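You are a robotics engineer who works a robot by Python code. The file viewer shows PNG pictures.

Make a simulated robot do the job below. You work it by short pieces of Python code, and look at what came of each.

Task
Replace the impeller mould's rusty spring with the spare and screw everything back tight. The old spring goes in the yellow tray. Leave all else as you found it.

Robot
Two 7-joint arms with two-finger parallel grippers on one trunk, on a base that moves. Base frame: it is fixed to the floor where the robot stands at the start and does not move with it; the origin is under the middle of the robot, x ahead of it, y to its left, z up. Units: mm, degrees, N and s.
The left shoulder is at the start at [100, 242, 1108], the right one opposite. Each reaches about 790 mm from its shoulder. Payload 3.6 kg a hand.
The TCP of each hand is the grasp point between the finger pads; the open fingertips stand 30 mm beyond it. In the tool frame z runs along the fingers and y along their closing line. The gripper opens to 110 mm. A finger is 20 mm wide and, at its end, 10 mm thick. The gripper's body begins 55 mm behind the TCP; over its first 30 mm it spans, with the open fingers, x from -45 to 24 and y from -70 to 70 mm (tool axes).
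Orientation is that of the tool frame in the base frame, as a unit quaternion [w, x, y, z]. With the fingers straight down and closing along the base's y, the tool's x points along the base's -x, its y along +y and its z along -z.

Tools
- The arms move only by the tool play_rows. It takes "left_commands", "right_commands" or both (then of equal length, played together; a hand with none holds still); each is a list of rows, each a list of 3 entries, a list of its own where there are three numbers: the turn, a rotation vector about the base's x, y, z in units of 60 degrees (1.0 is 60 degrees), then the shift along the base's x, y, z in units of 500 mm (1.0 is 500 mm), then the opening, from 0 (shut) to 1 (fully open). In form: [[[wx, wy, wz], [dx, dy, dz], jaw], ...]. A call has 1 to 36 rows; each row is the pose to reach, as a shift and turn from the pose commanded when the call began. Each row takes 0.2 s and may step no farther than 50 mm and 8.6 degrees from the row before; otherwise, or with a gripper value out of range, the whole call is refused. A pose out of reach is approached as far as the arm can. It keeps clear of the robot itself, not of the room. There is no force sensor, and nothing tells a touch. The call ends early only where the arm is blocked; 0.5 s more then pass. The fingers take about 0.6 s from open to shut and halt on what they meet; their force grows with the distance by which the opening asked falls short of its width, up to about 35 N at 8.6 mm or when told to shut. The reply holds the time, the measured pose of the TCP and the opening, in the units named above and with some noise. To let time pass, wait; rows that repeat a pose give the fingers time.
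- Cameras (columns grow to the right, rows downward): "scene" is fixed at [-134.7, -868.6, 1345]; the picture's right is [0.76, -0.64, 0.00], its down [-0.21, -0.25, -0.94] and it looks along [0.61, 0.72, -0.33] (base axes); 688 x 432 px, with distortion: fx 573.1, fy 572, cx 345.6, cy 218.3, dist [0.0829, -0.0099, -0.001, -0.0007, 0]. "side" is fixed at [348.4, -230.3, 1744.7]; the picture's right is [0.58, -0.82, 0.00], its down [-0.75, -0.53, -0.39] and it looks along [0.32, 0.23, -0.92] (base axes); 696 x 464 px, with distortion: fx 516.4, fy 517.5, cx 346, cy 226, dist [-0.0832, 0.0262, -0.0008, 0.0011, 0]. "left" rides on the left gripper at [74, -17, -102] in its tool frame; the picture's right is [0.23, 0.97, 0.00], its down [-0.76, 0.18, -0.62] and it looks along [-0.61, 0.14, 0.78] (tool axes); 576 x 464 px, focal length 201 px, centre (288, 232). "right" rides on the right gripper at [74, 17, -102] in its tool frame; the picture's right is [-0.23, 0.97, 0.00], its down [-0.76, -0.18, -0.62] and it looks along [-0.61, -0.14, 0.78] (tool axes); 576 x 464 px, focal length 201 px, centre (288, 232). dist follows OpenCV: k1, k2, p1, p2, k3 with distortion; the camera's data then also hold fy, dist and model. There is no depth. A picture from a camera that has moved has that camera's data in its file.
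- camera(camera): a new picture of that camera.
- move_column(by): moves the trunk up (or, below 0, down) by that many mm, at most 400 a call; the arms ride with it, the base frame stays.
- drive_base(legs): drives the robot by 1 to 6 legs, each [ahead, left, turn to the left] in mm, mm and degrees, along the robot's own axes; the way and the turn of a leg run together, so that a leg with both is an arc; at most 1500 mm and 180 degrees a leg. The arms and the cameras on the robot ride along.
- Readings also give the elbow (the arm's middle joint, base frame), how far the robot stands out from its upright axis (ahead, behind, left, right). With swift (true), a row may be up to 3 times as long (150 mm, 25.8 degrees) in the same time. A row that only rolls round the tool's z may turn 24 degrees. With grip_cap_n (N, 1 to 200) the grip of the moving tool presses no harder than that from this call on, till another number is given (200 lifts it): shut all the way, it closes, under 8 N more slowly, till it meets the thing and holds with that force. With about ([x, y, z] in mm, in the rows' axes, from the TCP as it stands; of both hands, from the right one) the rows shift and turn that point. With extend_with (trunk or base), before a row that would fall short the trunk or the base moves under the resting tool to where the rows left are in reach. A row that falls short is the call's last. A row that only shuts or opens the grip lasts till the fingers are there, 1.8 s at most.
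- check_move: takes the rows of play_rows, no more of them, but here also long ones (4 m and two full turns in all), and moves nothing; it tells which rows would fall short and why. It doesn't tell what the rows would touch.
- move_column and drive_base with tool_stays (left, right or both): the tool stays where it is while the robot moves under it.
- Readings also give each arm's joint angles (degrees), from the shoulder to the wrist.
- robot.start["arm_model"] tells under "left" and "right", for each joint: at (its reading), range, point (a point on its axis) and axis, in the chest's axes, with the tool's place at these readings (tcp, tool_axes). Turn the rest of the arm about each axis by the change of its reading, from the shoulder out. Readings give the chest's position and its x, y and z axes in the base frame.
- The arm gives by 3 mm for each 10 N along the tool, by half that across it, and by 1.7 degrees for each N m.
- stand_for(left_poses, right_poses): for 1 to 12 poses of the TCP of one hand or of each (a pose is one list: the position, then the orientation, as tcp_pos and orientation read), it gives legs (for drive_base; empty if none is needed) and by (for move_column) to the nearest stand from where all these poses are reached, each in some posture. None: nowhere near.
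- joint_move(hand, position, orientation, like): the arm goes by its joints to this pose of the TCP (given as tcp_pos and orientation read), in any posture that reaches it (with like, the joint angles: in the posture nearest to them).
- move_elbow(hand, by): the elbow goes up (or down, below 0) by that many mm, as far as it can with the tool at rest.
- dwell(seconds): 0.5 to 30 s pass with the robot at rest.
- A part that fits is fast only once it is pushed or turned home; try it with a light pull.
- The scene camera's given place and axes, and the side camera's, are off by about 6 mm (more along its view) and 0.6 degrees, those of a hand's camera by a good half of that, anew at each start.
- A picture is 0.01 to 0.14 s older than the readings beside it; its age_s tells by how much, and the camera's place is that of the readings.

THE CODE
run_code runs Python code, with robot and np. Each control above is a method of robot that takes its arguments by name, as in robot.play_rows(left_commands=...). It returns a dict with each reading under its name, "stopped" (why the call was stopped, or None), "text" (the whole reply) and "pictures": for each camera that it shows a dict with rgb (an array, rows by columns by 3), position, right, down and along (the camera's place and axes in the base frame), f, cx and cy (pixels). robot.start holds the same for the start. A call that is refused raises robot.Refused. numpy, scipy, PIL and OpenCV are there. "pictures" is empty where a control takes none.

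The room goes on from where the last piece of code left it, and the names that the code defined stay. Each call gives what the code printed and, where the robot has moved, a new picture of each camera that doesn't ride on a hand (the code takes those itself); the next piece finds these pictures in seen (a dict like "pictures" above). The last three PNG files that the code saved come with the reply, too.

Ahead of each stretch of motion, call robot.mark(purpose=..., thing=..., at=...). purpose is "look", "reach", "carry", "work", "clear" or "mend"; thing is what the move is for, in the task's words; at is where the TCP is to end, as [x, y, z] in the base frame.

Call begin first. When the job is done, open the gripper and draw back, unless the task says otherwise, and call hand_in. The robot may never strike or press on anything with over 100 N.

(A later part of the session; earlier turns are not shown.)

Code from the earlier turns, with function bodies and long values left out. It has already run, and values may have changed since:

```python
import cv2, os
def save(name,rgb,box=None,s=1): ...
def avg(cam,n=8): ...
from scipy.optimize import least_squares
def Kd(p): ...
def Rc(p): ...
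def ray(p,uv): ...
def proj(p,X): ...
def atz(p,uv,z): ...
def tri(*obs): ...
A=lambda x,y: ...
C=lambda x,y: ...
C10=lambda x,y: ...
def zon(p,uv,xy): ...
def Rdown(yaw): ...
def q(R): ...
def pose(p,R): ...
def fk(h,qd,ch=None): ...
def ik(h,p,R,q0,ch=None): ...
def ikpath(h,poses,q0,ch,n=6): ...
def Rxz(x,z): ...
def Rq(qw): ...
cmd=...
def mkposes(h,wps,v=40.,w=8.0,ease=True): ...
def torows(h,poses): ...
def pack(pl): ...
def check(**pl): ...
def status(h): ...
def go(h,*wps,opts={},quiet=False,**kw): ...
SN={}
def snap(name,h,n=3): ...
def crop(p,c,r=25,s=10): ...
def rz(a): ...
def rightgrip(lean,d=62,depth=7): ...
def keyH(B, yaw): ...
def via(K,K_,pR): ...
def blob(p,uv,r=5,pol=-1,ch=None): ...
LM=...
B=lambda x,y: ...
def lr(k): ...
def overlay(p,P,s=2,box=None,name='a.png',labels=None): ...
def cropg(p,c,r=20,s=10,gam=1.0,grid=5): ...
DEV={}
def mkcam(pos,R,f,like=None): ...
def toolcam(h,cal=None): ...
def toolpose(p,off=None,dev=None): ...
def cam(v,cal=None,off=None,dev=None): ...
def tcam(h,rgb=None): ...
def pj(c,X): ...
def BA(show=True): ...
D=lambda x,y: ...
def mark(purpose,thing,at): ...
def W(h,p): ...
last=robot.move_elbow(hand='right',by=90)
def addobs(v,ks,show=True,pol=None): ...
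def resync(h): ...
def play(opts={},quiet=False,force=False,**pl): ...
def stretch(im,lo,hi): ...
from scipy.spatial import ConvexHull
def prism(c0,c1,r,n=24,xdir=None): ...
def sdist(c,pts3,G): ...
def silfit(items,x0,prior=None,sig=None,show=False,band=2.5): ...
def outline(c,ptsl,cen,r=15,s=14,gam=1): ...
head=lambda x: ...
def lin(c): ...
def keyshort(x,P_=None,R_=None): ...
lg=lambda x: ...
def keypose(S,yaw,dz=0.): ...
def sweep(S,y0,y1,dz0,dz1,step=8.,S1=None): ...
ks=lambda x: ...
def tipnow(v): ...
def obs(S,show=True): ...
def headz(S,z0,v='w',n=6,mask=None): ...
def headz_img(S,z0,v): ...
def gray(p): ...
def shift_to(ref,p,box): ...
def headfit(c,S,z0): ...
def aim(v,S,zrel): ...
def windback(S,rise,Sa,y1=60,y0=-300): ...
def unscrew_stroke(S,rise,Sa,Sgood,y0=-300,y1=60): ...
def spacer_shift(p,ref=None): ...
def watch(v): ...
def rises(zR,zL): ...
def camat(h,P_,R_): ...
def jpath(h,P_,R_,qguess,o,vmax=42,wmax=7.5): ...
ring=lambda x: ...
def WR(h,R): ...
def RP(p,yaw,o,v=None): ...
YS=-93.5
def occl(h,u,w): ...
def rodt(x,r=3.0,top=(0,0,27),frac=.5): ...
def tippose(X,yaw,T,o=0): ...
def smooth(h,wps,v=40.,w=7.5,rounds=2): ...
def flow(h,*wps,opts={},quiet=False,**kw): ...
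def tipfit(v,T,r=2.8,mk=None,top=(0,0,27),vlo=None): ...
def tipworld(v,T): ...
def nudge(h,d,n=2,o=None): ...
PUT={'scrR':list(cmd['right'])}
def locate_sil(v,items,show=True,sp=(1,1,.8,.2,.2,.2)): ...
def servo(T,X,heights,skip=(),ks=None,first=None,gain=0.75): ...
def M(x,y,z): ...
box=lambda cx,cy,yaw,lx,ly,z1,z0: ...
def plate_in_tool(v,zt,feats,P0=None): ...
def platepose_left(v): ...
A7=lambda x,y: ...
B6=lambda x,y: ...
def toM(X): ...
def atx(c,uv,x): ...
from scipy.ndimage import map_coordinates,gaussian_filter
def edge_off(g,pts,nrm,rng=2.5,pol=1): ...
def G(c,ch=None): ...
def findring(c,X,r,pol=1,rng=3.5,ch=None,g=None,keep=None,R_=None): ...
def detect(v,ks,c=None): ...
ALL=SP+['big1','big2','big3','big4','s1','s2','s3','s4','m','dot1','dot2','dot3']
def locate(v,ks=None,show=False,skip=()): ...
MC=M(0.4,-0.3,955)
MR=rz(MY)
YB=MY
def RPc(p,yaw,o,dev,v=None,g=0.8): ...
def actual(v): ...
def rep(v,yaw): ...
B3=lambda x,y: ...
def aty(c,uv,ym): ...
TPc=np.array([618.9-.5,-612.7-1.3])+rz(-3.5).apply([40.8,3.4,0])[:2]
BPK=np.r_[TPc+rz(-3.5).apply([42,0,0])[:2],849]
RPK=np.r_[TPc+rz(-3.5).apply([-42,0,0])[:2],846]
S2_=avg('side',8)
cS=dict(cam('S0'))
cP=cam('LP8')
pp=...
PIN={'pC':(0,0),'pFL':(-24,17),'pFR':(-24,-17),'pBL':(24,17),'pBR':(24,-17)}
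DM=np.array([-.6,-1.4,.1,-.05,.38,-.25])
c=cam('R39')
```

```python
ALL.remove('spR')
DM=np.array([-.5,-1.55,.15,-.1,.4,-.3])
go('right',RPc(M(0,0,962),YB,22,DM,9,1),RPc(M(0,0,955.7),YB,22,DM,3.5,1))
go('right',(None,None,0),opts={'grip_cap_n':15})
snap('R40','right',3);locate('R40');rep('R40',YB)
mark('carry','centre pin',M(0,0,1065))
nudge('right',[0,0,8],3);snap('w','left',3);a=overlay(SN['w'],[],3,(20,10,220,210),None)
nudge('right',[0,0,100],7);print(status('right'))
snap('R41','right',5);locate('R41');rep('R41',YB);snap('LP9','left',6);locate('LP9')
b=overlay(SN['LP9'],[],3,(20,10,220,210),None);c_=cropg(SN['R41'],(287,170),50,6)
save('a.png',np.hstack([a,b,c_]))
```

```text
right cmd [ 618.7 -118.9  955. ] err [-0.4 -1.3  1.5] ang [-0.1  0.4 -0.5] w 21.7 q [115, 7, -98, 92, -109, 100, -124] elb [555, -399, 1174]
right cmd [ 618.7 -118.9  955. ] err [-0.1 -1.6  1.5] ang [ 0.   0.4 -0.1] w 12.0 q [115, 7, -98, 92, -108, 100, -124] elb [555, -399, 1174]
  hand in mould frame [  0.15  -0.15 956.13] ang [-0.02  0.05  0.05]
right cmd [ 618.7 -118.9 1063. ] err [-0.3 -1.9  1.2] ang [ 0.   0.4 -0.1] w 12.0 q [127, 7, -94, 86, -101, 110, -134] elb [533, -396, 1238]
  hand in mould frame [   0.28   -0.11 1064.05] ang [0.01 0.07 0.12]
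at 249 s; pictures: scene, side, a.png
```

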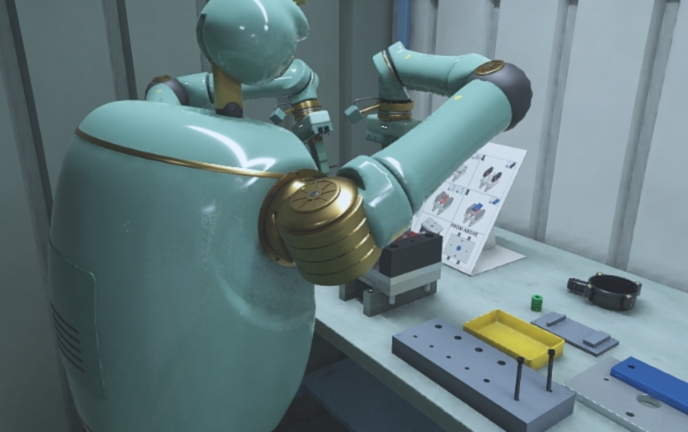

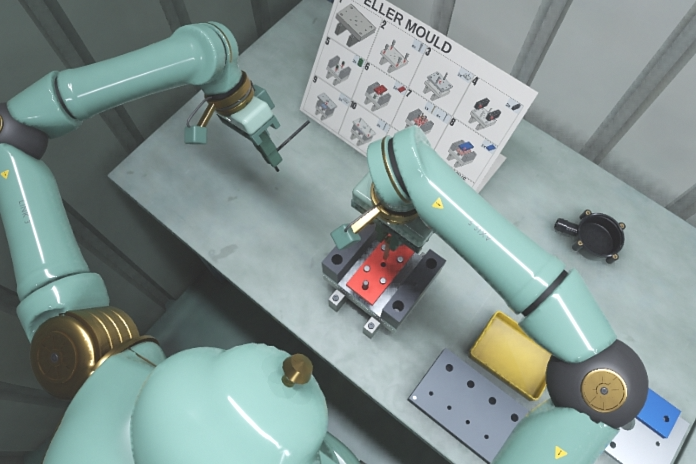

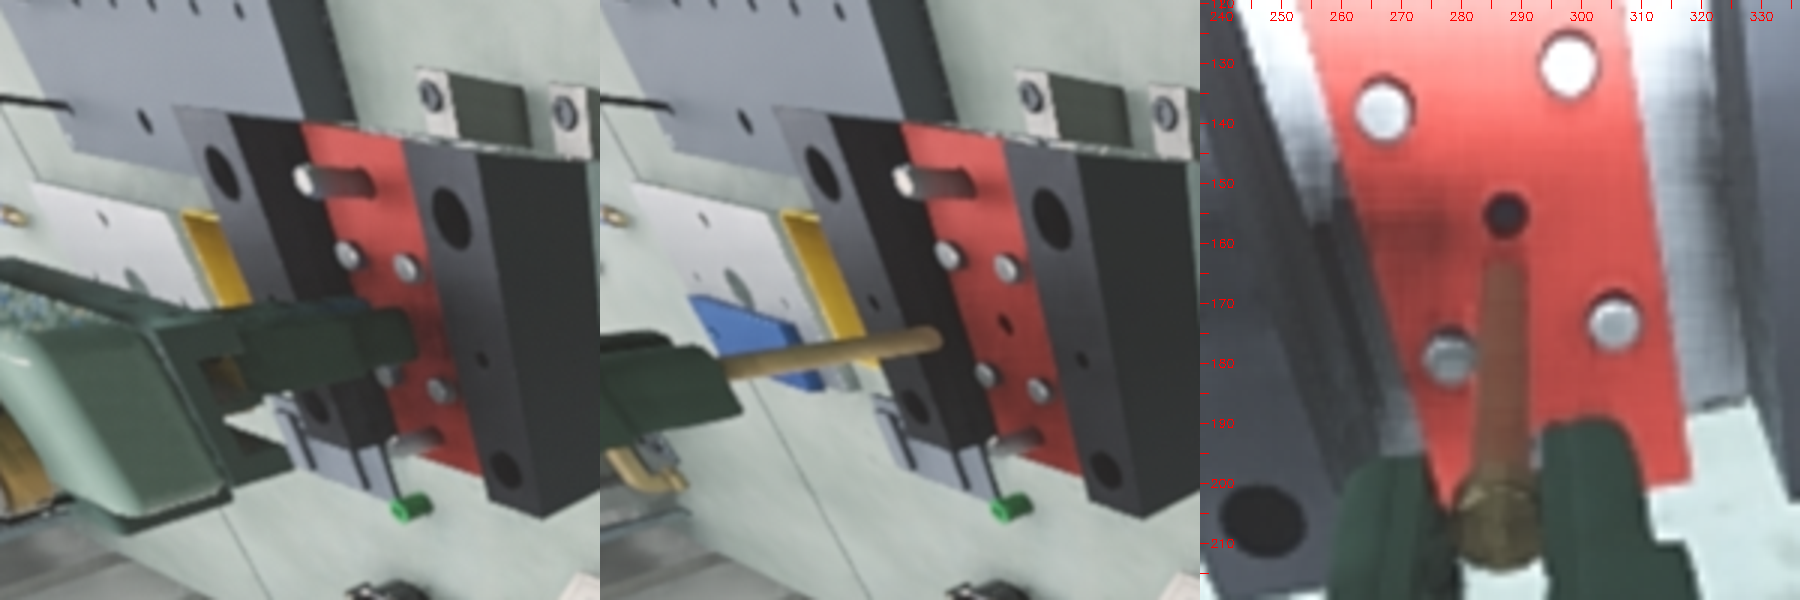

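```python
def edge_rgb(img,pts,nrm,rng):
    t=np.arange(-rng-1,rng+1.01,.25);Pq=pts[:,None,:]+t[None,:,None]*nrm[:,None,:]
    v=np.stack([map_coordinates(img[...,k],[Pq[...,1],Pq[...,0]],order=3,prefilter=False,mode='nearest') for k in range(3)],-1)
    d=np.linalg.norm(v[:,4:]-v[:,:-4],axis=-1);tt=t[2:-2]
    i=np.clip(d[:,2:-2].argmax(1)+2,2,len(tt)-3);k=np.arange(len(pts));a,b,c_=d[k,i-2],d[k,i],d[k,i+2]
    den=a-2*b+c_;o=np.clip(np.where(den<-1e-6,0.5*(a-c_)/np.minimum(den,-1e-6),0),-1,1)
    return tt[i]+o*.5,b
def hullpts(c,P3,step=.7):
    uv=pj(c,P3);V=uv[ConvexHull(uv).vertices];V2=np.roll(V,-1,0);L=np.linalg.norm(V2-V,axis=1);cs=np.r_[0,np.cumsum(L)]
    s=np.arange(0,cs[-1],step);i=np.searchsorted(cs,s,'right')-1;d=(V2-V)/L[:,None]
    U=V[i]+d[i]*(s-cs[i])[:,None];n=np.c_[d[i,1],-d[i,0]]
    if ((U-V.mean(0))*n).sum()<0:n=-n
    return U,n
def edgefit(items,x0,prior=None,rngs=(3,2,1.25,1.25),show=False):
    x=np.array(x0,float)
    for rg in rngs:
        data=[]
        for c,fn,mk in items:
            U,n=hullpts(c,fn(x));m=(U[:,0]>3)&(U[:,1]>3)&(U[:,0]<c['rgb'].shape[1]-4)&(U[:,1]<c['rgb'].shape[0]-4)
            if mk: m&=mk(U)
            U,n=U[m],n[m];o,s=edge_rgb(c['rgb'].astype(float),U,n,rg);data.append((U+o[:,None]*n,np.clip(s/np.percentile(s,50),0,1)))
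        def f(x):
            r=[sdist(c,fn(x),E)*w/.25 for (c,fn,mk),(E,w) in zip(items,data)]
            if prior: r.append(np.array(prior(x),float))
            return np.concatenate(r)
        s=least_squares(f,x,loss='cauchy',f_scale=1.5 if rg<2.5 else 4,x_scale=1.0);x=s.x
    if show: print('  med res px',np.median(np.abs(s.fun))*.25)
    return x
P_,R_=actual('R41');c1,c2=cam('R41'),cam('LP9')
print(R_.inv().apply(tri((c1,(287.2,165)),(c2,(20+(935-600)/3-.5,10+339/3-.5)))[0]-P_))
fn=lambda x:P_+R_.apply(rodt(x,x[3],(0,0,31),.6))
u2=pj(c2,P_+R_.apply([0,0,107]))[0]
x=edgefit([(c1,fn,lambda U:U[:,1]<178),(c2,fn,lambda U:U[:,0]>u2[0]-30)],[0,0,107,4],show=True);print(x,toM(P_+R_.apply(x[:3])))
TIPC=x[:3].copy();RC=x[3]
r=findring(c1,M(0,0,925),4.3);print(toM(atz(c1,r[0],925)),r[1:])
save('a.png',np.hstack([outline(c1,[fn(x)],(287,168),20,10),outline(c2,[fn(x)],u2,20,10)]))
```

```text
[ -0.11   0.37 106.78]
  med res px 0.14938902418586864
[ -0.82   0.03 106.85   4.09] [  0.96  -0.07 957.2 ]
[ -0.02   0.34 925.  ] (np.float64(1.0), np.float64(0.01288817081760629))
at 249 s; pictures: a.png
```

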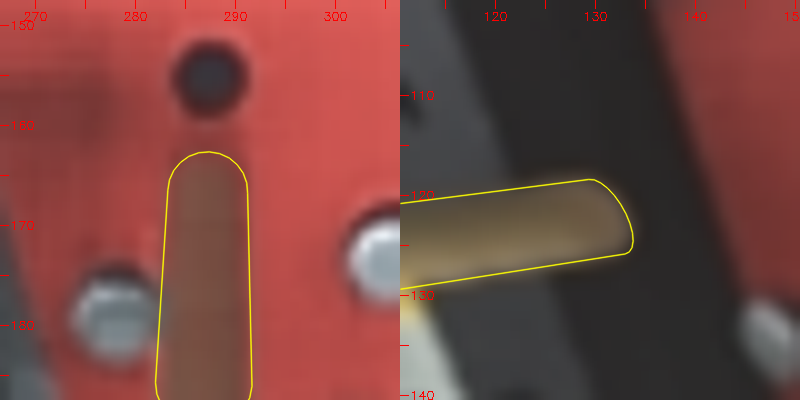

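```python
def rodc(t,r,ch,top=(0,0,31),frac=.6,hl=None):
    t=np.array(t[:3],float);a=np.array(top)-t;L=np.linalg.norm(a);a/=L;hl=hl or ch
    return np.vstack([prism(t+a*hl,t+a*L*frac,r),prism(t,t+a*.01,r-ch)])
fn=lambda x:P_+R_.apply(rodc(x,x[3],abs(x[4])+.01))
x=edgefit([(c1,fn,lambda U:U[:,1]<185),(c2,fn,lambda U:U[:,0]>u2[0]-45)],[0,0,107,4,1],show=True);print(x)
TIPC=x[:3].copy();CH=abs(x[4])
def tipfit(v,T,r,ch,show=False):
    c=tcam('right',SN[v]['rgb']);u=pj(c,T)[0]
    x=edgefit([(c,lambda x:rodc([x[0],x[1],T[2]],r,ch),lambda U:U[:,1]<u[1]+16)],T[:2],show=show)
    return np.r_[x,T[2]]
print(tipfit('R41',TIPC,4.05,CH))
YH=-80
DH=np.array([-.4,-1.5,.1,.15,.1,-.2])
def tipposec(X,yaw,T,dev,o=0,v=None): return RPc(np.array(X)-Rdown(yaw).apply(T),yaw,o,dev,v,1)
Hm=LM['m']
mark('carry','centre pin',tipposec(Hm+[0,0,-26],YH,TIPC,DH)[0])
flow('right',tipposec([585,-230,968],-25,TIPC,DH),tipposec(Hm+[5,25,75],YH,TIPC,DH),tipposec(Hm+[0,0,20],YH,TIPC,DH,v=12))
snap('R42','right',5);locate('R42',show=True)
T=tipfit('R42',TIPC,4.05,CH,True);e=tipworld('R42',T)-Hm;print(T,e)
c=cam('R42');P_,R_=actual('R42')
save('a.png',np.hstack([outline(c,[P_+R_.apply(rodc(T,4.05,CH)),ring(np.r_[Hm,4.6])],(287,162),15,14),cv2.resize(c['rgb'][:300],(806,420))]))
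```

```text
med res px 0.1753479781435054
[ -0.93   0.04 106.94   3.99   0.  ]
[  2.78   0.81 106.94]
right cmd [ 492.6 -453.   959. ] err [-0.6 -1.6  0.3] ang [ 0.4  0.3 -0.1] w 12.0 q [122, 80, -99, 142, -118, 114, -77] elb [329, -693, 1129]
R42 {'big2': 0.06, 'big3': 0.06, 'big4': 0.11, 's3': 0.08, 's4': 0.03, 'm': 0.06} dev [-0.82 -0.94  1.2   0.02  0.08 -0.09]
  med res px 0.16170962353829949
[ -1.05   0.03 106.94] [-0.37  0.2  21.11]
at 252 s; pictures: scene, side, a.png
```

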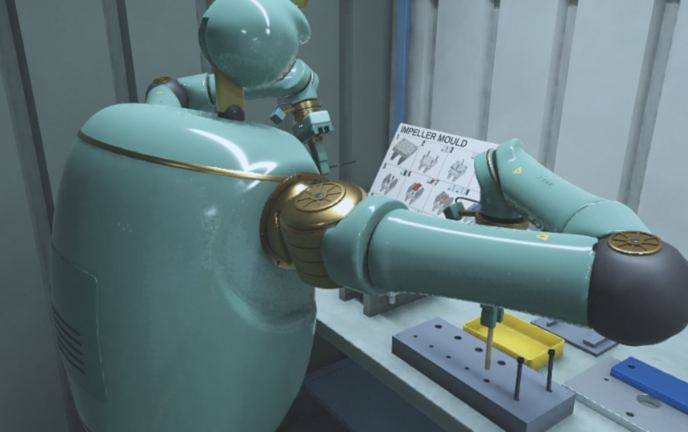

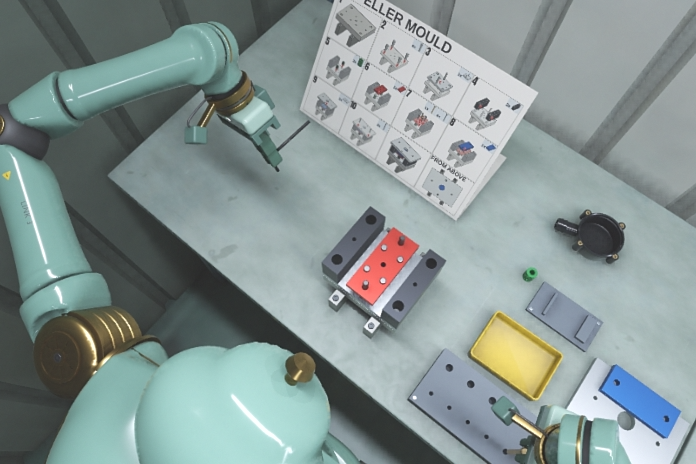

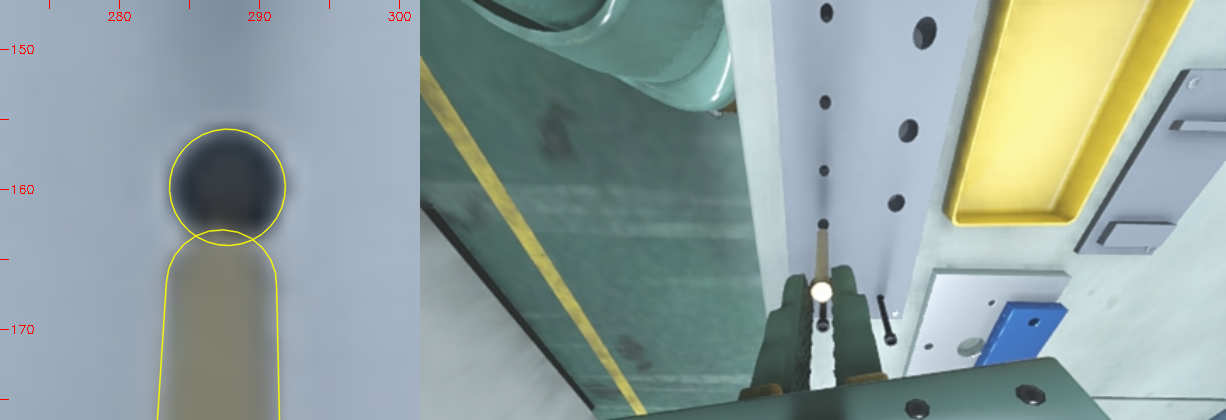

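```python
def measure(T,X,skip=()):
    snap('t','right',4);locate('t',skip=skip);return tipworld('t',T)-X
def insert(T,X,e,depth,skip=(),h=3.5,tol=0.5,first=5.5):
    d=np.r_[-.75*e[:2],h-e[2]];nudge('right',d,max(2,int(np.ceil(np.linalg.norm(d)/7))));e=measure(T,X,skip);print('  above',e)
    for i in range(2):
        if np.linalg.norm(e[:2])<=tol+.25: break
        nudge('right',np.r_[-.6*e[:2],2-e[2]],1);e=measure(T,X,skip);print('  above',e)
    nudge('right',np.r_[-.4*e[:2],-first-e[2]],3);e=measure(T,X,skip);print('  entered',e)
    if e[2]>-first+2.0: return False,e
    d=np.r_[-.4*e[:2],-depth-e[2]];nudge('right',d,max(2,int(np.ceil(abs(d[2])/7))));e=measure(T,X,skip);print('  down',e)
    return e[2]<-depth+2.0,e
ok,e=insert(T,Hm,e,26,skip=('m',))
a=cropg(SN['t'],(287,185),35,6,.8)
if ok:
    PUT['pC']=(list(cmd['right']),actual('t'))
    mark('clear','centre pin',cmd['right'][0]+[0,0,40])
    go('right',(None,None,22),quiet=True);snap('put_pC0','right',3);locate('put_pC0',skip=('m',))
    nudge('right',[0,0,40],2);snap('put_pC1','right',3);locate('put_pC1',skip=('m',))
    save('a.png',np.hstack([a,cropg(SN['put_pC0'],(287,185),35,6,.8),cropg(SN['put_pC1'],(287,185),35,6,.8)]))
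else: save('a.png',a)
```

```text
above [0.36 0.19 3.2 ]
  entered [-0.05  0.07 -4.97]
  down [ -0.45   0.12 -26.47]
at 257 s; pictures: scene, side, a.png
```

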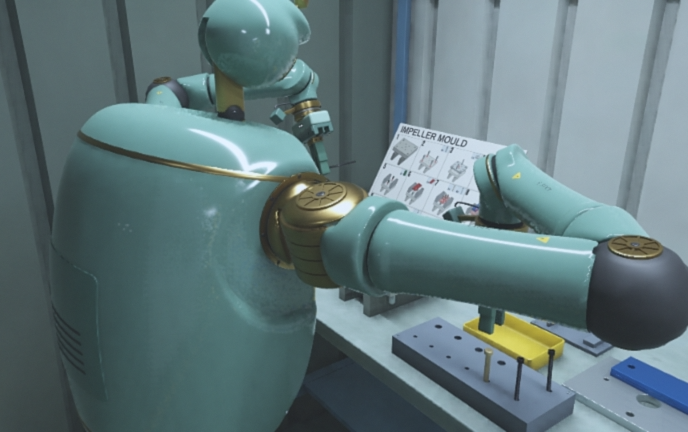

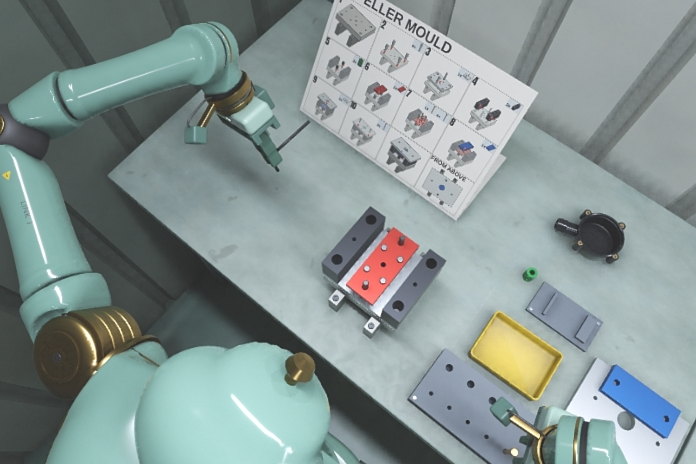

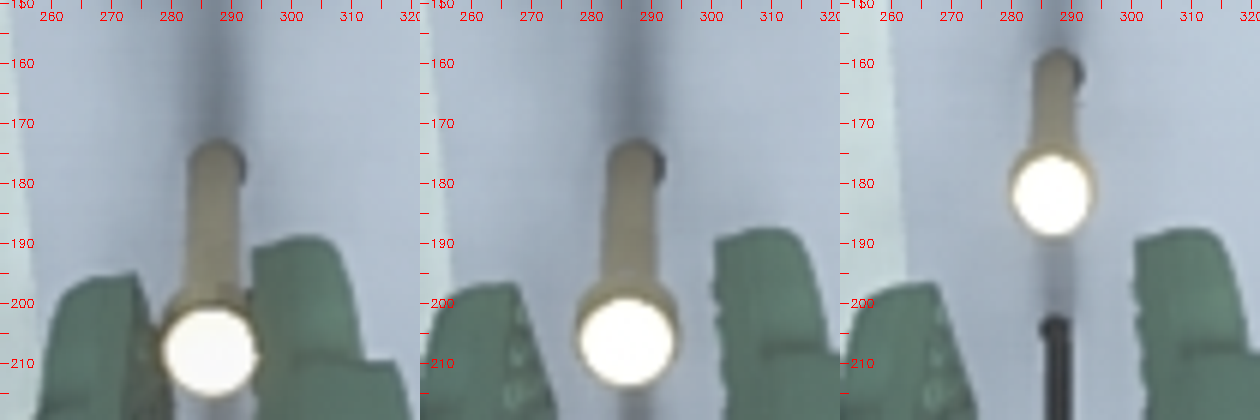

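```python
def pull_pin(k):
    x,y=PIN[k]
    mark('reach','ejector pin',M(x,y,956))
    flow('right',RP(cmd['right'][0]+[15,20,45],YH+10,20),RPc(M(x-10,y-40,1005),YB,20,DM,None,1),RPc(M(x,y,975),YB,20,DM,12,1),quiet=True)
    snap('t','right',4);d=locate('t').copy();d=0.7*d+0.3*DM
    go('right',RPc(M(x,y,961),YB,20,d,8,1),RPc(M(x,y,955.7),YB,20,d,3,1),quiet=True)
    go('right',(None,None,0),quiet=True);w=last['right_width']
    snap('t','right',3);locate('t');rep('t',YB);print('  width',w)
    if not 8.5<w<11: raise RuntimeError('bad grip')
    mark('carry','ejector pin',M(x,y,1064))
    p,R,o=cmd['right'];play(quiet=True,right=[(p+[0,0,z],R,0) for z in(3,8,18,33,50,68,86,100,108)])
    snap('pin_'+k,'right',4);locate('pin_'+k);snap('w','left',4);locate('w')
    P_,R_=actual('pin_'+k);c1,c2=cam('pin_'+k),cam('w')
    fn=lambda x:P_+R_.apply(rodt(x,3.0,(0,0,31),.6));u2=pj(c2,P_+R_.apply([0,0,107]))[0]
    xx=edgefit([(c1,fn,lambda U:U[:,1]<180),(c2,fn,lambda U:U[:,0]>u2[0]-35)],[-.8,0,107],show=True);print('  tip',xx,last['right_width'])
    r=findring(c1,M(x,y,925),3.3)
    if r: print('  hole',toM(atz(c1,r[0],925)),np.round(r[1:],2))
    save('a.png',np.hstack([outline(c1,[fn(xx)],(287,175),30,7),outline(c2,[fn(xx)],u2,30,7)]))
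    return xx
TP_=pull_pin('pFR')
```

```text
hand in mould frame [-24.49 -16.93 956.27] ang [ 0.11 -0.06  0.12]
  width 9.7
  med res px 0.25203948885889815
  tip [ -0.27  -0.14 106.8 ] 9.7
  hole [-23.87 -16.84 925.  ] [1.   0.02]
at 265 s; pictures: scene, side, a.png
```

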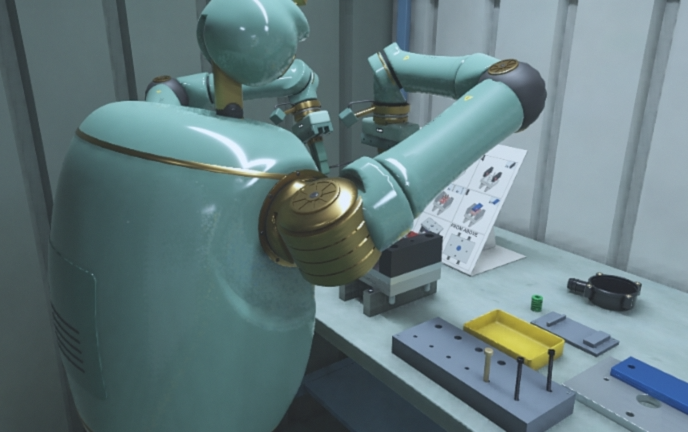

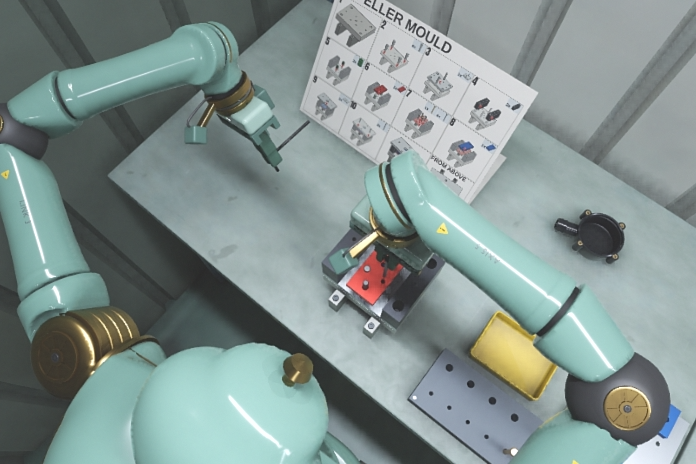

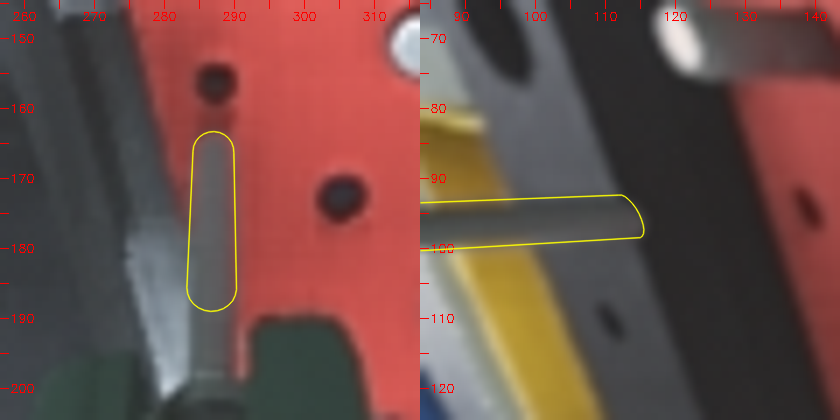

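```python
USED=['m']
def store_pin(k,hole,T0):
    X=LM[hole]
    mark('carry','ejector pin',tipposec(X+[0,0,-26],YH,T0,DH)[0])
    flow('right',tipposec([575,-235,966],-28,T0,DH),tipposec(X+[5,15,75],YH,T0,DH),tipposec(X+[0,0,22],YH,T0,DH,v=12),quiet=True)
    snap('h','right',5);locate('h',skip=USED)
    T=tipfit('h',T0,3.0,0.01,True);e=tipworld('h',T)-X;print('  tip',T,'err',e)
    c=cam('h');P_,R_=actual('h');a=outline(c,[P_+R_.apply(rodc(T,3,.01)),ring(np.r_[X,3.6])],(287,165),15,10)
    if np.linalg.norm(T[:2]-T0[:2])>1.5: save('a.png',a);raise RuntimeError('tip moved')
    USED.append(hole)
    ok,e=insert(T,X,e,26.5,skip=USED)
    b=cropg(SN['t'],(287,185),30,5,.8)
    if not ok: save('a.png',np.hstack([a,b]));raise RuntimeError('not in')
    PUT[k]=(list(cmd['right']),actual('t'),hole)
    mark('clear','ejector pin',cmd['right'][0]+[0,0,30])
    go('right',(None,None,20),quiet=True);snap('put_'+k+'0','right',3);locate('put_'+k+'0',skip=USED)
    nudge('right',[0,0,30],2);snap('put_'+k+'1','right',3);locate('put_'+k+'1',skip=USED);print(status('right'))
    return np.hstack([a,b,cropg(SN['put_'+k+'1'],(287,185),30,5,.8)])
save('a.png',store_pin('pFR','s4',TP_))
```

```text
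med res px 0.19265375857155956
  tip [ -0.98  -0.13 106.8 ] err [ 0.22 -0.45 23.  ]
  above [-0.87 -0.12  3.1 ]
  above [-0.35 -0.17  2.66]
  entered [ 0.31  0.47 -6.28]
  down [  0.14  -0.49 -26.37]
right cmd [ 495.6 -415.5  941.9] err [-0.8 -1.9  1.8] ang [ 0.4  0.3 -0.2] w 19.9 q [117, 72, -100, 143, -118, 108, -64] elb [370, -676, 1139]
at 274 s; pictures: scene, side, a.png
```

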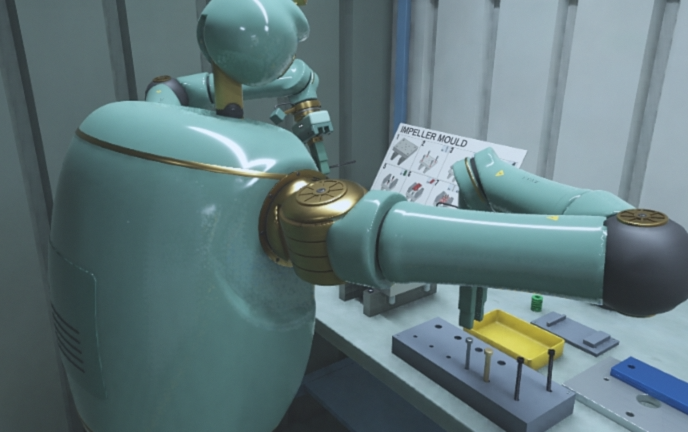

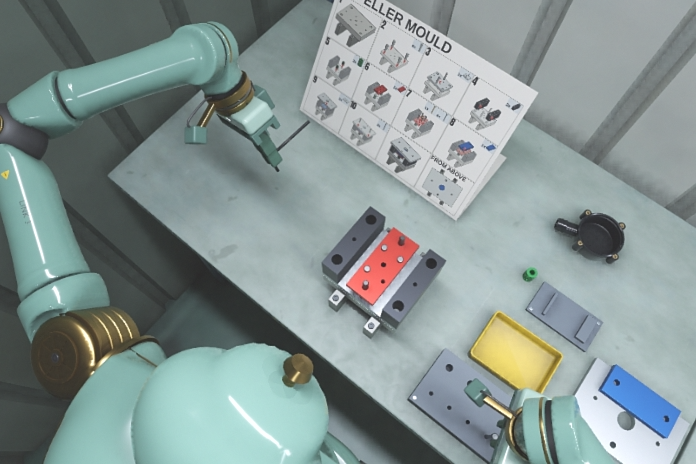

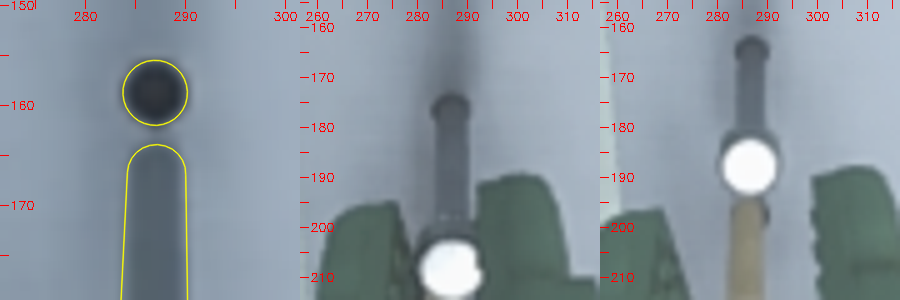

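```python
okr=True
for hole in('s3','s2','s1'):
    t=check(right=[tipposec(LM[hole]+[0,0,z],YH,TP_,DH) for z in(60,20,0,-27)]);print(hole,t);okr&=('every' in t)
if okr:
    T0=pull_pin('pBR');im=store_pin('pBR','s3',T0);save('b.png',im)
```

```text
s3 every row is in reach
s2 every row is in reach
s1 every row is in reach
  hand in mould frame [ 24.14 -17.15 956.1 ] ang [ 0.21 -0.    0.1 ]
  width 9.7
  med res px 0.19941934807583184
  tip [ -0.64  -0.44 106.89] 9.7
  hole [ 23.82 -16.76 925.  ] [ 1.   -0.04]
  med res px 0.18686136566742562
  tip [ -0.76  -0.56 106.89] err [-0.78  0.81 22.22]
  above [0.57 0.13 3.7 ]
  entered [ 0.46  0.2  -5.16]
  down [  0.12  -0.21 -26.84]
right cmd [ 498.  -378.2  941.7] err [-0.6 -1.   0.7] ang [ 0.4  0.2 -0.4] w 19.8 q [117, 64, -99, 143, -117, 105, -55] elb [412, -656, 1146]
at 290 s; pictures: scene, side, a.png, b.png
```

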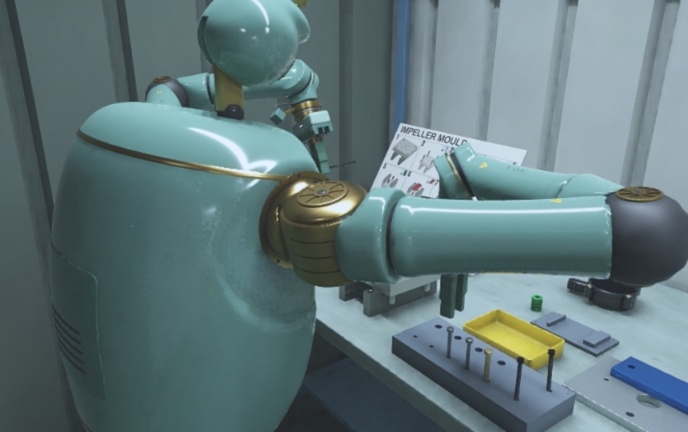

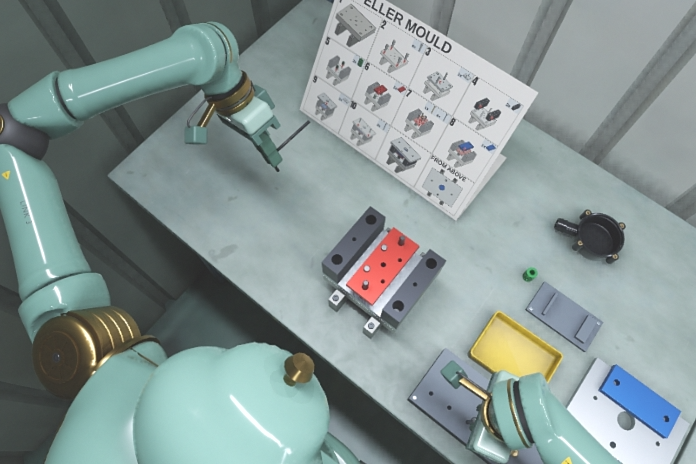

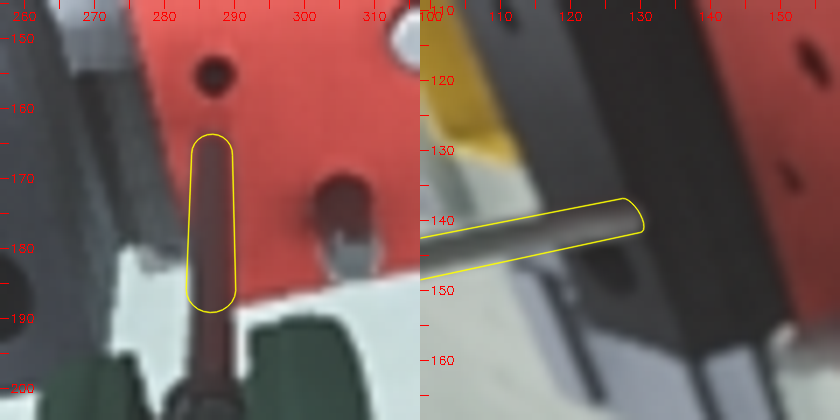

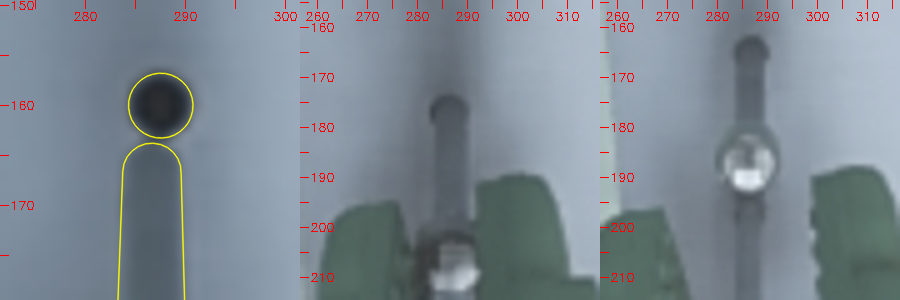

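```python
T0=pull_pin('pBL');im1=store_pin('pBL','s2',T0)
T0=pull_pin('pFL');im2=store_pin('pFL','s1',T0)
save('a.png',np.vstack([im1,im2]))
```

```text
hand in mould frame [ 24.32  17.47 956.22] ang [ 0.05 -0.02  0.02]
  width 10.2
  med res px 0.19619484092817174
  tip [ -0.8   -0.57 106.89] 9.6
  hole [ 23.74  17.2  925.  ] [1.   0.03]
  med res px 0.16404416439365832
  tip [ -0.04  -0.66 106.89] err [ 0.65  1.6  22.4 ]
  above [0.04 0.24 3.4 ]
  entered [-0.27 -0.06 -4.91]
  down [ -0.43  -0.02 -25.99]
right cmd [ 499.8 -340.5  941.6] err [-0.7 -2.   1.6] ang [ 0.4 -0.  -0.1] w 19.9 q [116, 54, -97, 142, -115, 104, -47] elb [452, -627, 1148]
  hand in mould frame [-24.19  16.49 956.45] ang [0.06 0.2  0.11]
  width 9.9
  med res px 0.18279165125117913
  tip [ -1.11   0.37 108.73] 9.8
  hole [-23.97  16.93 925.  ] [ 1.   -0.02]
  med res px 0.15130519034805084
  tip [  0.83   0.66 108.73] err [ 0.47  1.86 22.79]
Traceback (most recent call last):
  File "code81", line 3, in <module>
    T0=pull_pin('pFL');im2=store_pin('pFL','s1',T0)
                           ~~~~~~~~~^^^^^^^^^^^^^^^
  File "code79", line 10, in store_pin
    if np.linalg.norm(T[:2]-T0[:2])>1.5: save('a.png',a);raise RuntimeError('tip moved')
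                                                         ^^^^^^^^^^^^^^^^^^^^^^^^^^^^^^^
RuntimeError: tip moved
at 317 s; pictures: scene, side, a.png
```

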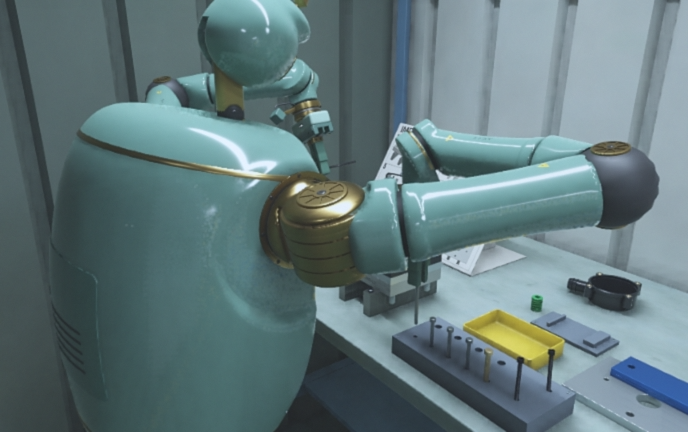

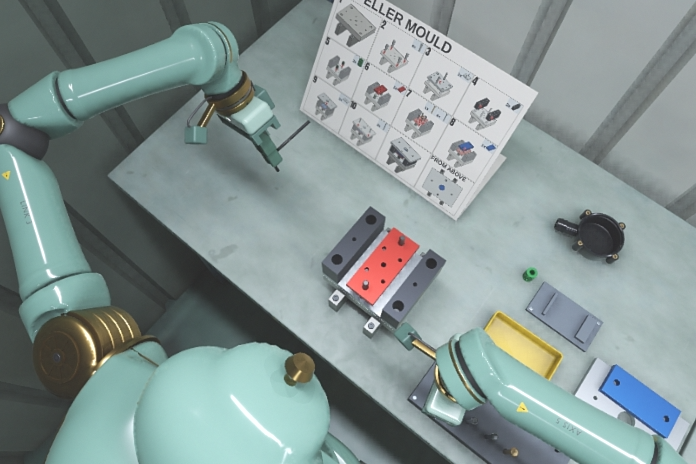

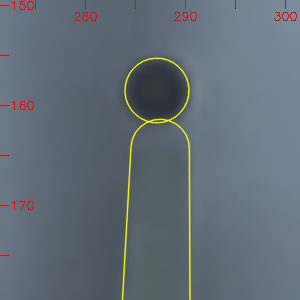

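```python
def avgf(camn,n):
    ims=[]
    for i in range(n): p=robot.camera(camera=camn)['pictures'][camn];ims.append(np.asarray(p['rgb']).astype(float))
    return np.mean(ims,0)
F=avgf('right',24)
def chroma(F): 
    g=F[...,1]-F[...,2]*0.9; return g
g=chroma(F)[150:215,270:305];g=(g-g.min())/(g.max()-g.min())*255
a=cv2.resize(g.astype(np.uint8),None,fx=9,fy=9,interpolation=cv2.INTER_CUBIC);b=cv2.resize(stretch(F[150:215,270:305],50,140),None,fx=9,fy=9,interpolation=cv2.INTER_CUBIC)
c2=cam('w');P_,R_=actual('pin_pFL');u2=pj(c2,P_+R_.apply([0,0,107]))[0]
cc=outline(c2,[P_+R_.apply(rodt([-.6,.3,106.9],3,(0,0,31),.6))],u2,24,12,.7)
save('a.png',np.hstack([np.dstack([a]*3)[:576],b[:576],cc]))
c=tcam('right',np.dstack([chroma(F)*6+60]*3));T0=np.array([-.6,.3,106.9]);u=pj(c,T0)[0]
print(edgefit([(c,lambda x:rodc([x[0],x[1],106.9],3,.01),lambda U:U[:,1]<u[1]+16)],T0[:2],rngs=(1.5,1.25,1.25),show=True))
```

```text
med res px 0.20317777717804725
[-2.24 -0.11]
at 317 s; pictures: a.png
```

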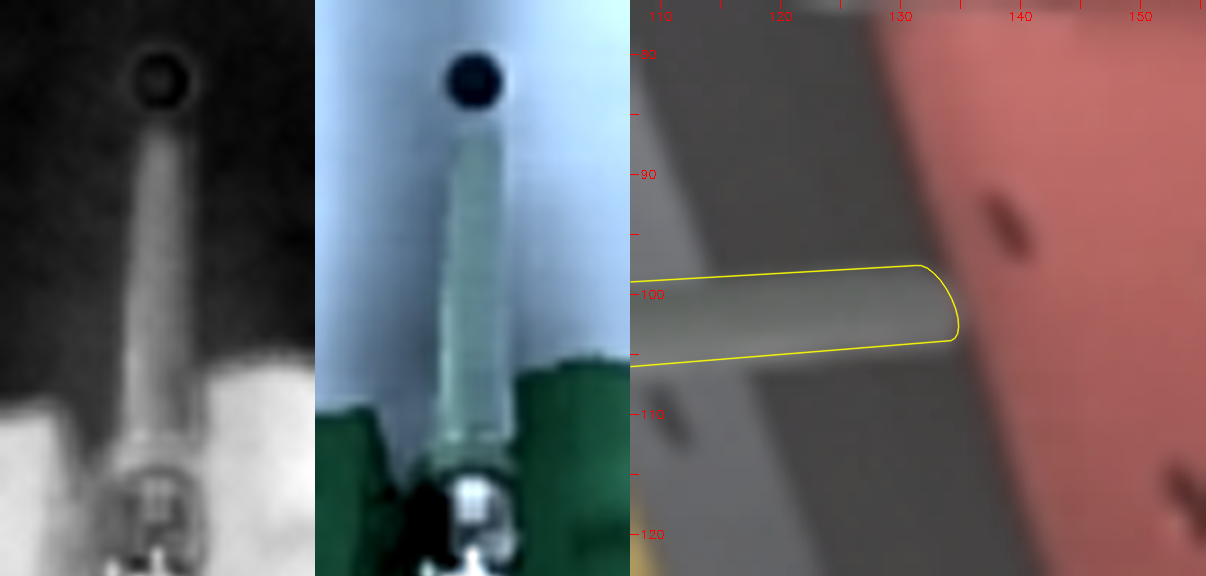

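```python
T=np.array([-1.0,0.45,106.9]);X=LM['s1'];k='pFL';e=tipworld('h',T)-X;print(e)
USED.append('s1')
ok,e=insert(T,X,e,26.5,skip=USED)
b=cropg(SN['t'],(287,185),30,5,.8)
if ok:
    PUT[k]=(list(cmd['right']),actual('t'),'s1')
    mark('clear','ejector pin',cmd['right'][0]+[0,0,30])
    go('right',(None,None,20),quiet=True);snap('put_'+k+'0','right',3);locate('put_'+k+'0',skip=USED)
    nudge('right',[0,0,30],2);snap('put_'+k+'1','right',3);locate('put_'+k+'1',skip=USED)
    mark('reach','red plate',M(0,0,948))
    flow('right',RP(cmd['right'][0]+[15,20,45],YH+10,35),RPc(M(-10,-40,1005),YB,64.5,DM,None,1),RPc(M(0,0,985),YB,64.5,DM,12,1))
    snap('R43','right',6);locate('R43',skip=USED);rep('R43',YB)
    c=cam('R43')
    for k,(x,y) in PIN.items():
        r=findring(c,M(x,y,925),4.3 if k=='pC' else 3.3)
        if r: print(k,toM(atz(c,r[0],925)),np.round(r[1:],2))
    save('a.png',np.hstack([b,cropg(SN['put_pFL1'],(287,185),30,5,.8)]));overlay(c,[],3,(150,30,430,270),'b.png')
else: save('a.png',b)
```

```text
[ 0.58  0.03 24.63]
  above [ 0.25 -0.07  3.15]
  entered [-0.08  0.01 -5.74]
  down [ -0.35  -0.33 -26.26]
few ['big1']
few ['big1']
right cmd [ 618.7 -118.9  984.3] err [-1.  -0.9  0.4] ang [-0.3  0.5 -0.3] w 64.9 q [122, 7, -100, 92, -102, 99, -125] elb [549, -397, 1205]
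  hand in mould frame [ -0.67  -0.31 984.94] ang [-0.28 -0.01  0.03]
pC [  0.02  -0.04 925.  ] [1.   0.07]
pFL [-24.05  16.94 925.  ] [1.   0.25]
pFR [-24.16 -16.78 925.  ] [0.88 0.31]
pBL [ 24.08  16.78 925.  ] [1.   0.03]
pBR [ 24.12 -17.31 925.  ] [ 0.68 -0.36]
at 325 s; pictures: scene, side, a.png, b.png
```

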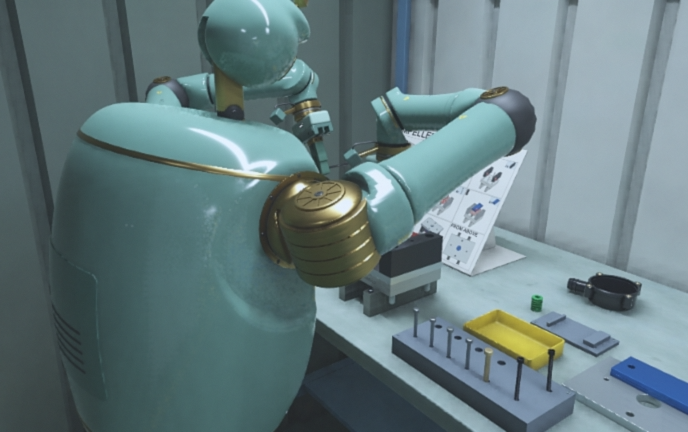

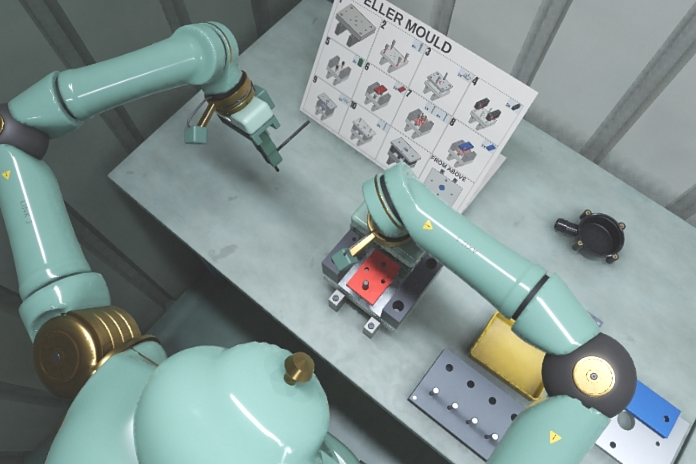

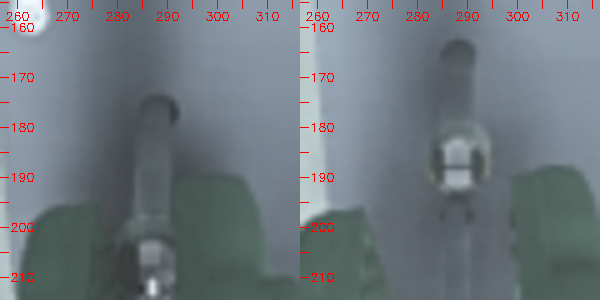

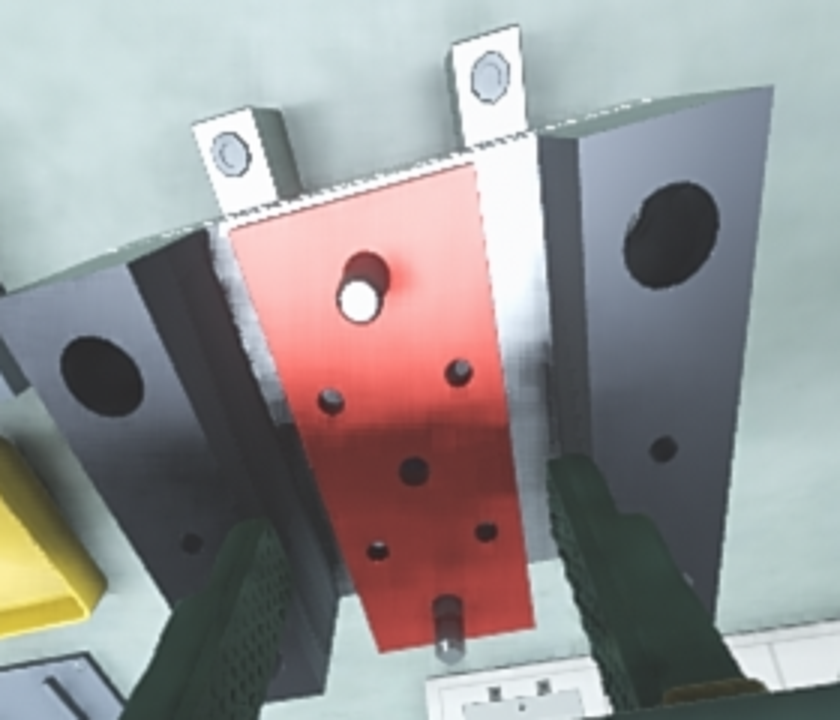

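```python
d=0.7*DEV['R43']+0.3*DM
go('right',RPc(M(0,0,965),YB,64.5,d,10,1),RPc(M(0,0,948.3),YB,64.5,d,5,1))
snap('t','right',3);locate('t',skip=USED);rep('t',YB)
go('right',(None,None,0),opts={'grip_cap_n':25})
snap('R44','right',5);locate('R44',skip=USED);rep('R44',YB)
RED_PICK=dict(cmd=list(cmd['right']),act=actual('R44'))
mark('carry','red plate',RPK)
p,R,o=cmd['right'];play(right=[(p+[0,0,z],R,0) for z in(2,5,9,14,20,26,33,41,50)])
snap('R45','right',5);locate('R45',skip=USED);rep('R45',YB);snap('LP10','left',6);locate('LP10',skip=USED)
a=overlay(SN['R45'],[],2.5,(130,0,440,280),None);b=overlay(SN['LP10'],[],3.5,(50,10,260,210),None);save('b.png',np.hstack([a,b]))
```

```text
right cmd [ 619.2 -118.8  947.7] err [-0.3 -2.3  2. ] ang [-0.1  0.5 -0.3] w 64.9 q [118, 7, -102, 93, -104, 96, -122] elb [555, -400, 1182]
  hand in mould frame [ -0.     0.09 948.82] ang [ 0.15 -0.01  0.04]
right cmd [ 619.2 -118.8  947.7] err [ 0.2 -2.3  2.4] ang [-0.1  0.4 -0.4] w 55.8 q [118, 7, -102, 92, -104, 96, -123] elb [555, -400, 1182]
  hand in mould frame [  0.52   0.2  949.19] ang [ 0.08  0.03 -0.05]
right cmd [ 619.2 -118.8  997.7] err [-1.3 -1.3  1. ] ang [ 0.   0.4 -0.3] w 55.8 q [123, 7, -99, 91, -101, 100, -126] elb [542, -400, 1212]
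  hand in mould frame [  0.07   0.07 998.61] ang [0.17 0.06 0.05]
at 330 s; pictures: scene, side, b.png
```

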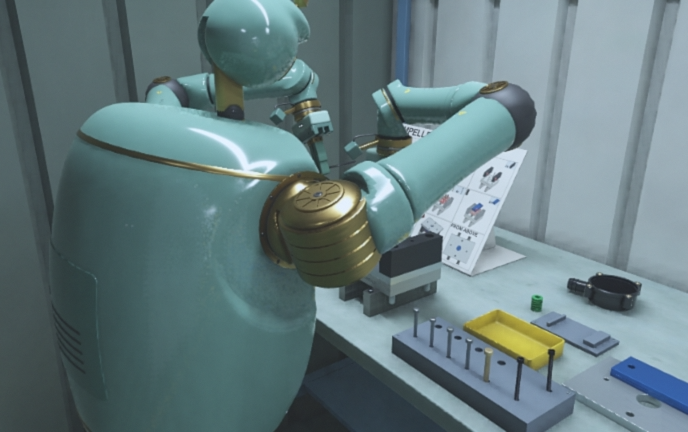

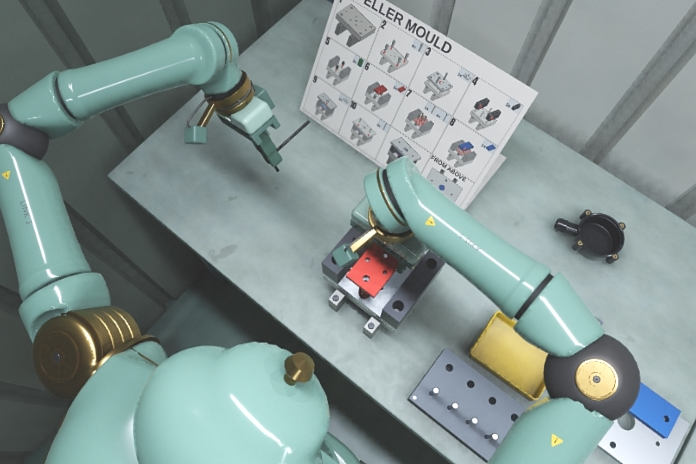

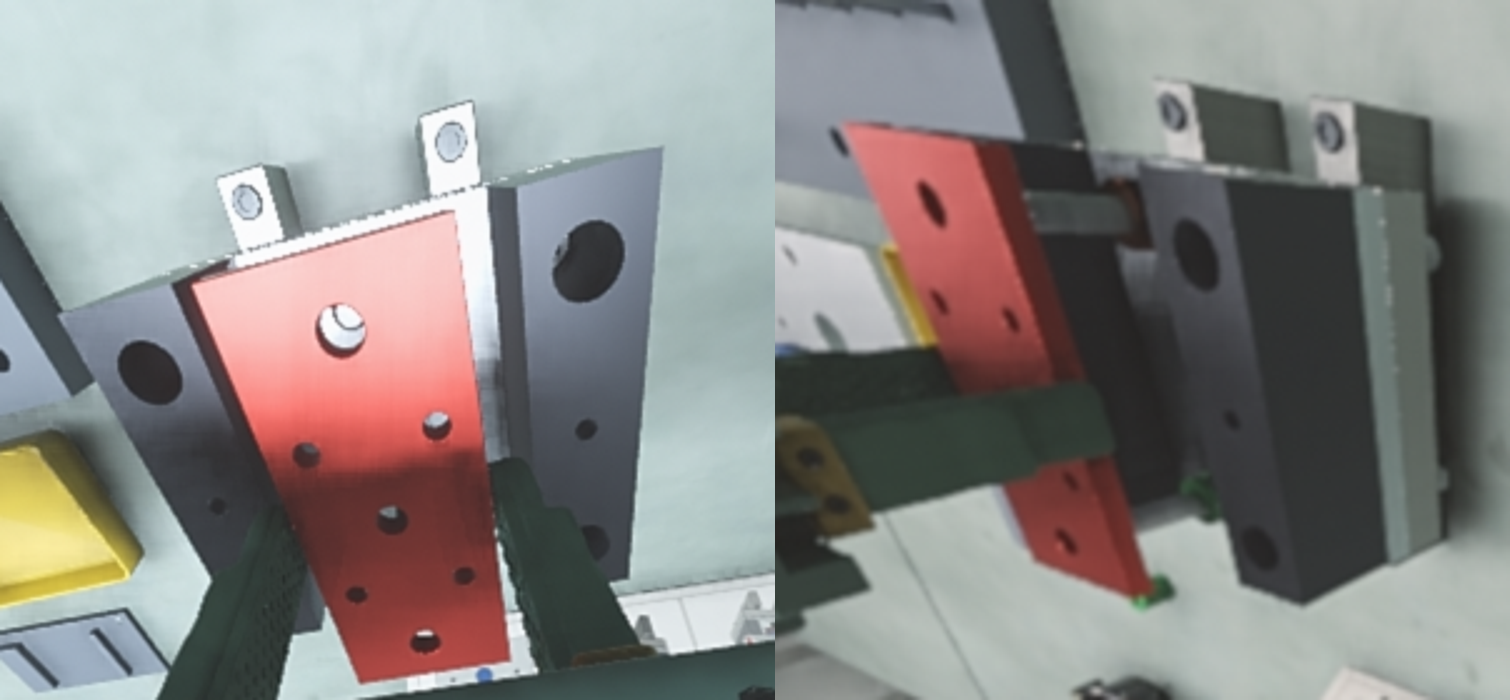

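```python
cP=cam('LP10');q_=[aty(cP,B3(*u),28.0) for u in[(975,139),(1009,144),(1135,597),(1157,586)]];print(q_)
zb=998.6-(q_[1][2]+q_[3][2])/2;print('bottom in tool',zb)
RPK[2]=814.7+zb
flow('right',RP(M(5,-50,1008),-14,0,30),RP([630,-500,985],-80,0,35),RP(RPK+[0,0,60],YS,0,30),RP(RPK+[0,0,15],YS,0,15))
snap('R46','right',3);save('r.png',SN['R46']['rgb'],(0,0,576,320),1.4)
S3_=avg('side',8);snap('LP11','left',10);locate('LP11',skip=USED)
a=overlay(S3_,[],5,(310,195,460,345),None);b=overlay(SN['LP11'],[],4.167,(60,20,260,200),None);save('a.png',np.hstack([a,b[:750]]))
```

```text
[array([-67.1 ,  28.  , 972.86]), array([-66.78,  28.  , 964.3 ]), array([ 63.91,  28.  , 972.91]), array([ 63.08,  28.  , 963.08])]
bottom in tool 34.90800823850657
right cmd [ 617.3 -611.2  864.1] err [-0.8 -1.5  1.4] ang [ 0.3 -0.1 -0.2] w 55.8 q [116, 78, -115, 100, -117, 92, -92] elb [342, -690, 1119]
at 334 s; pictures: scene, side, r.png, a.png
```

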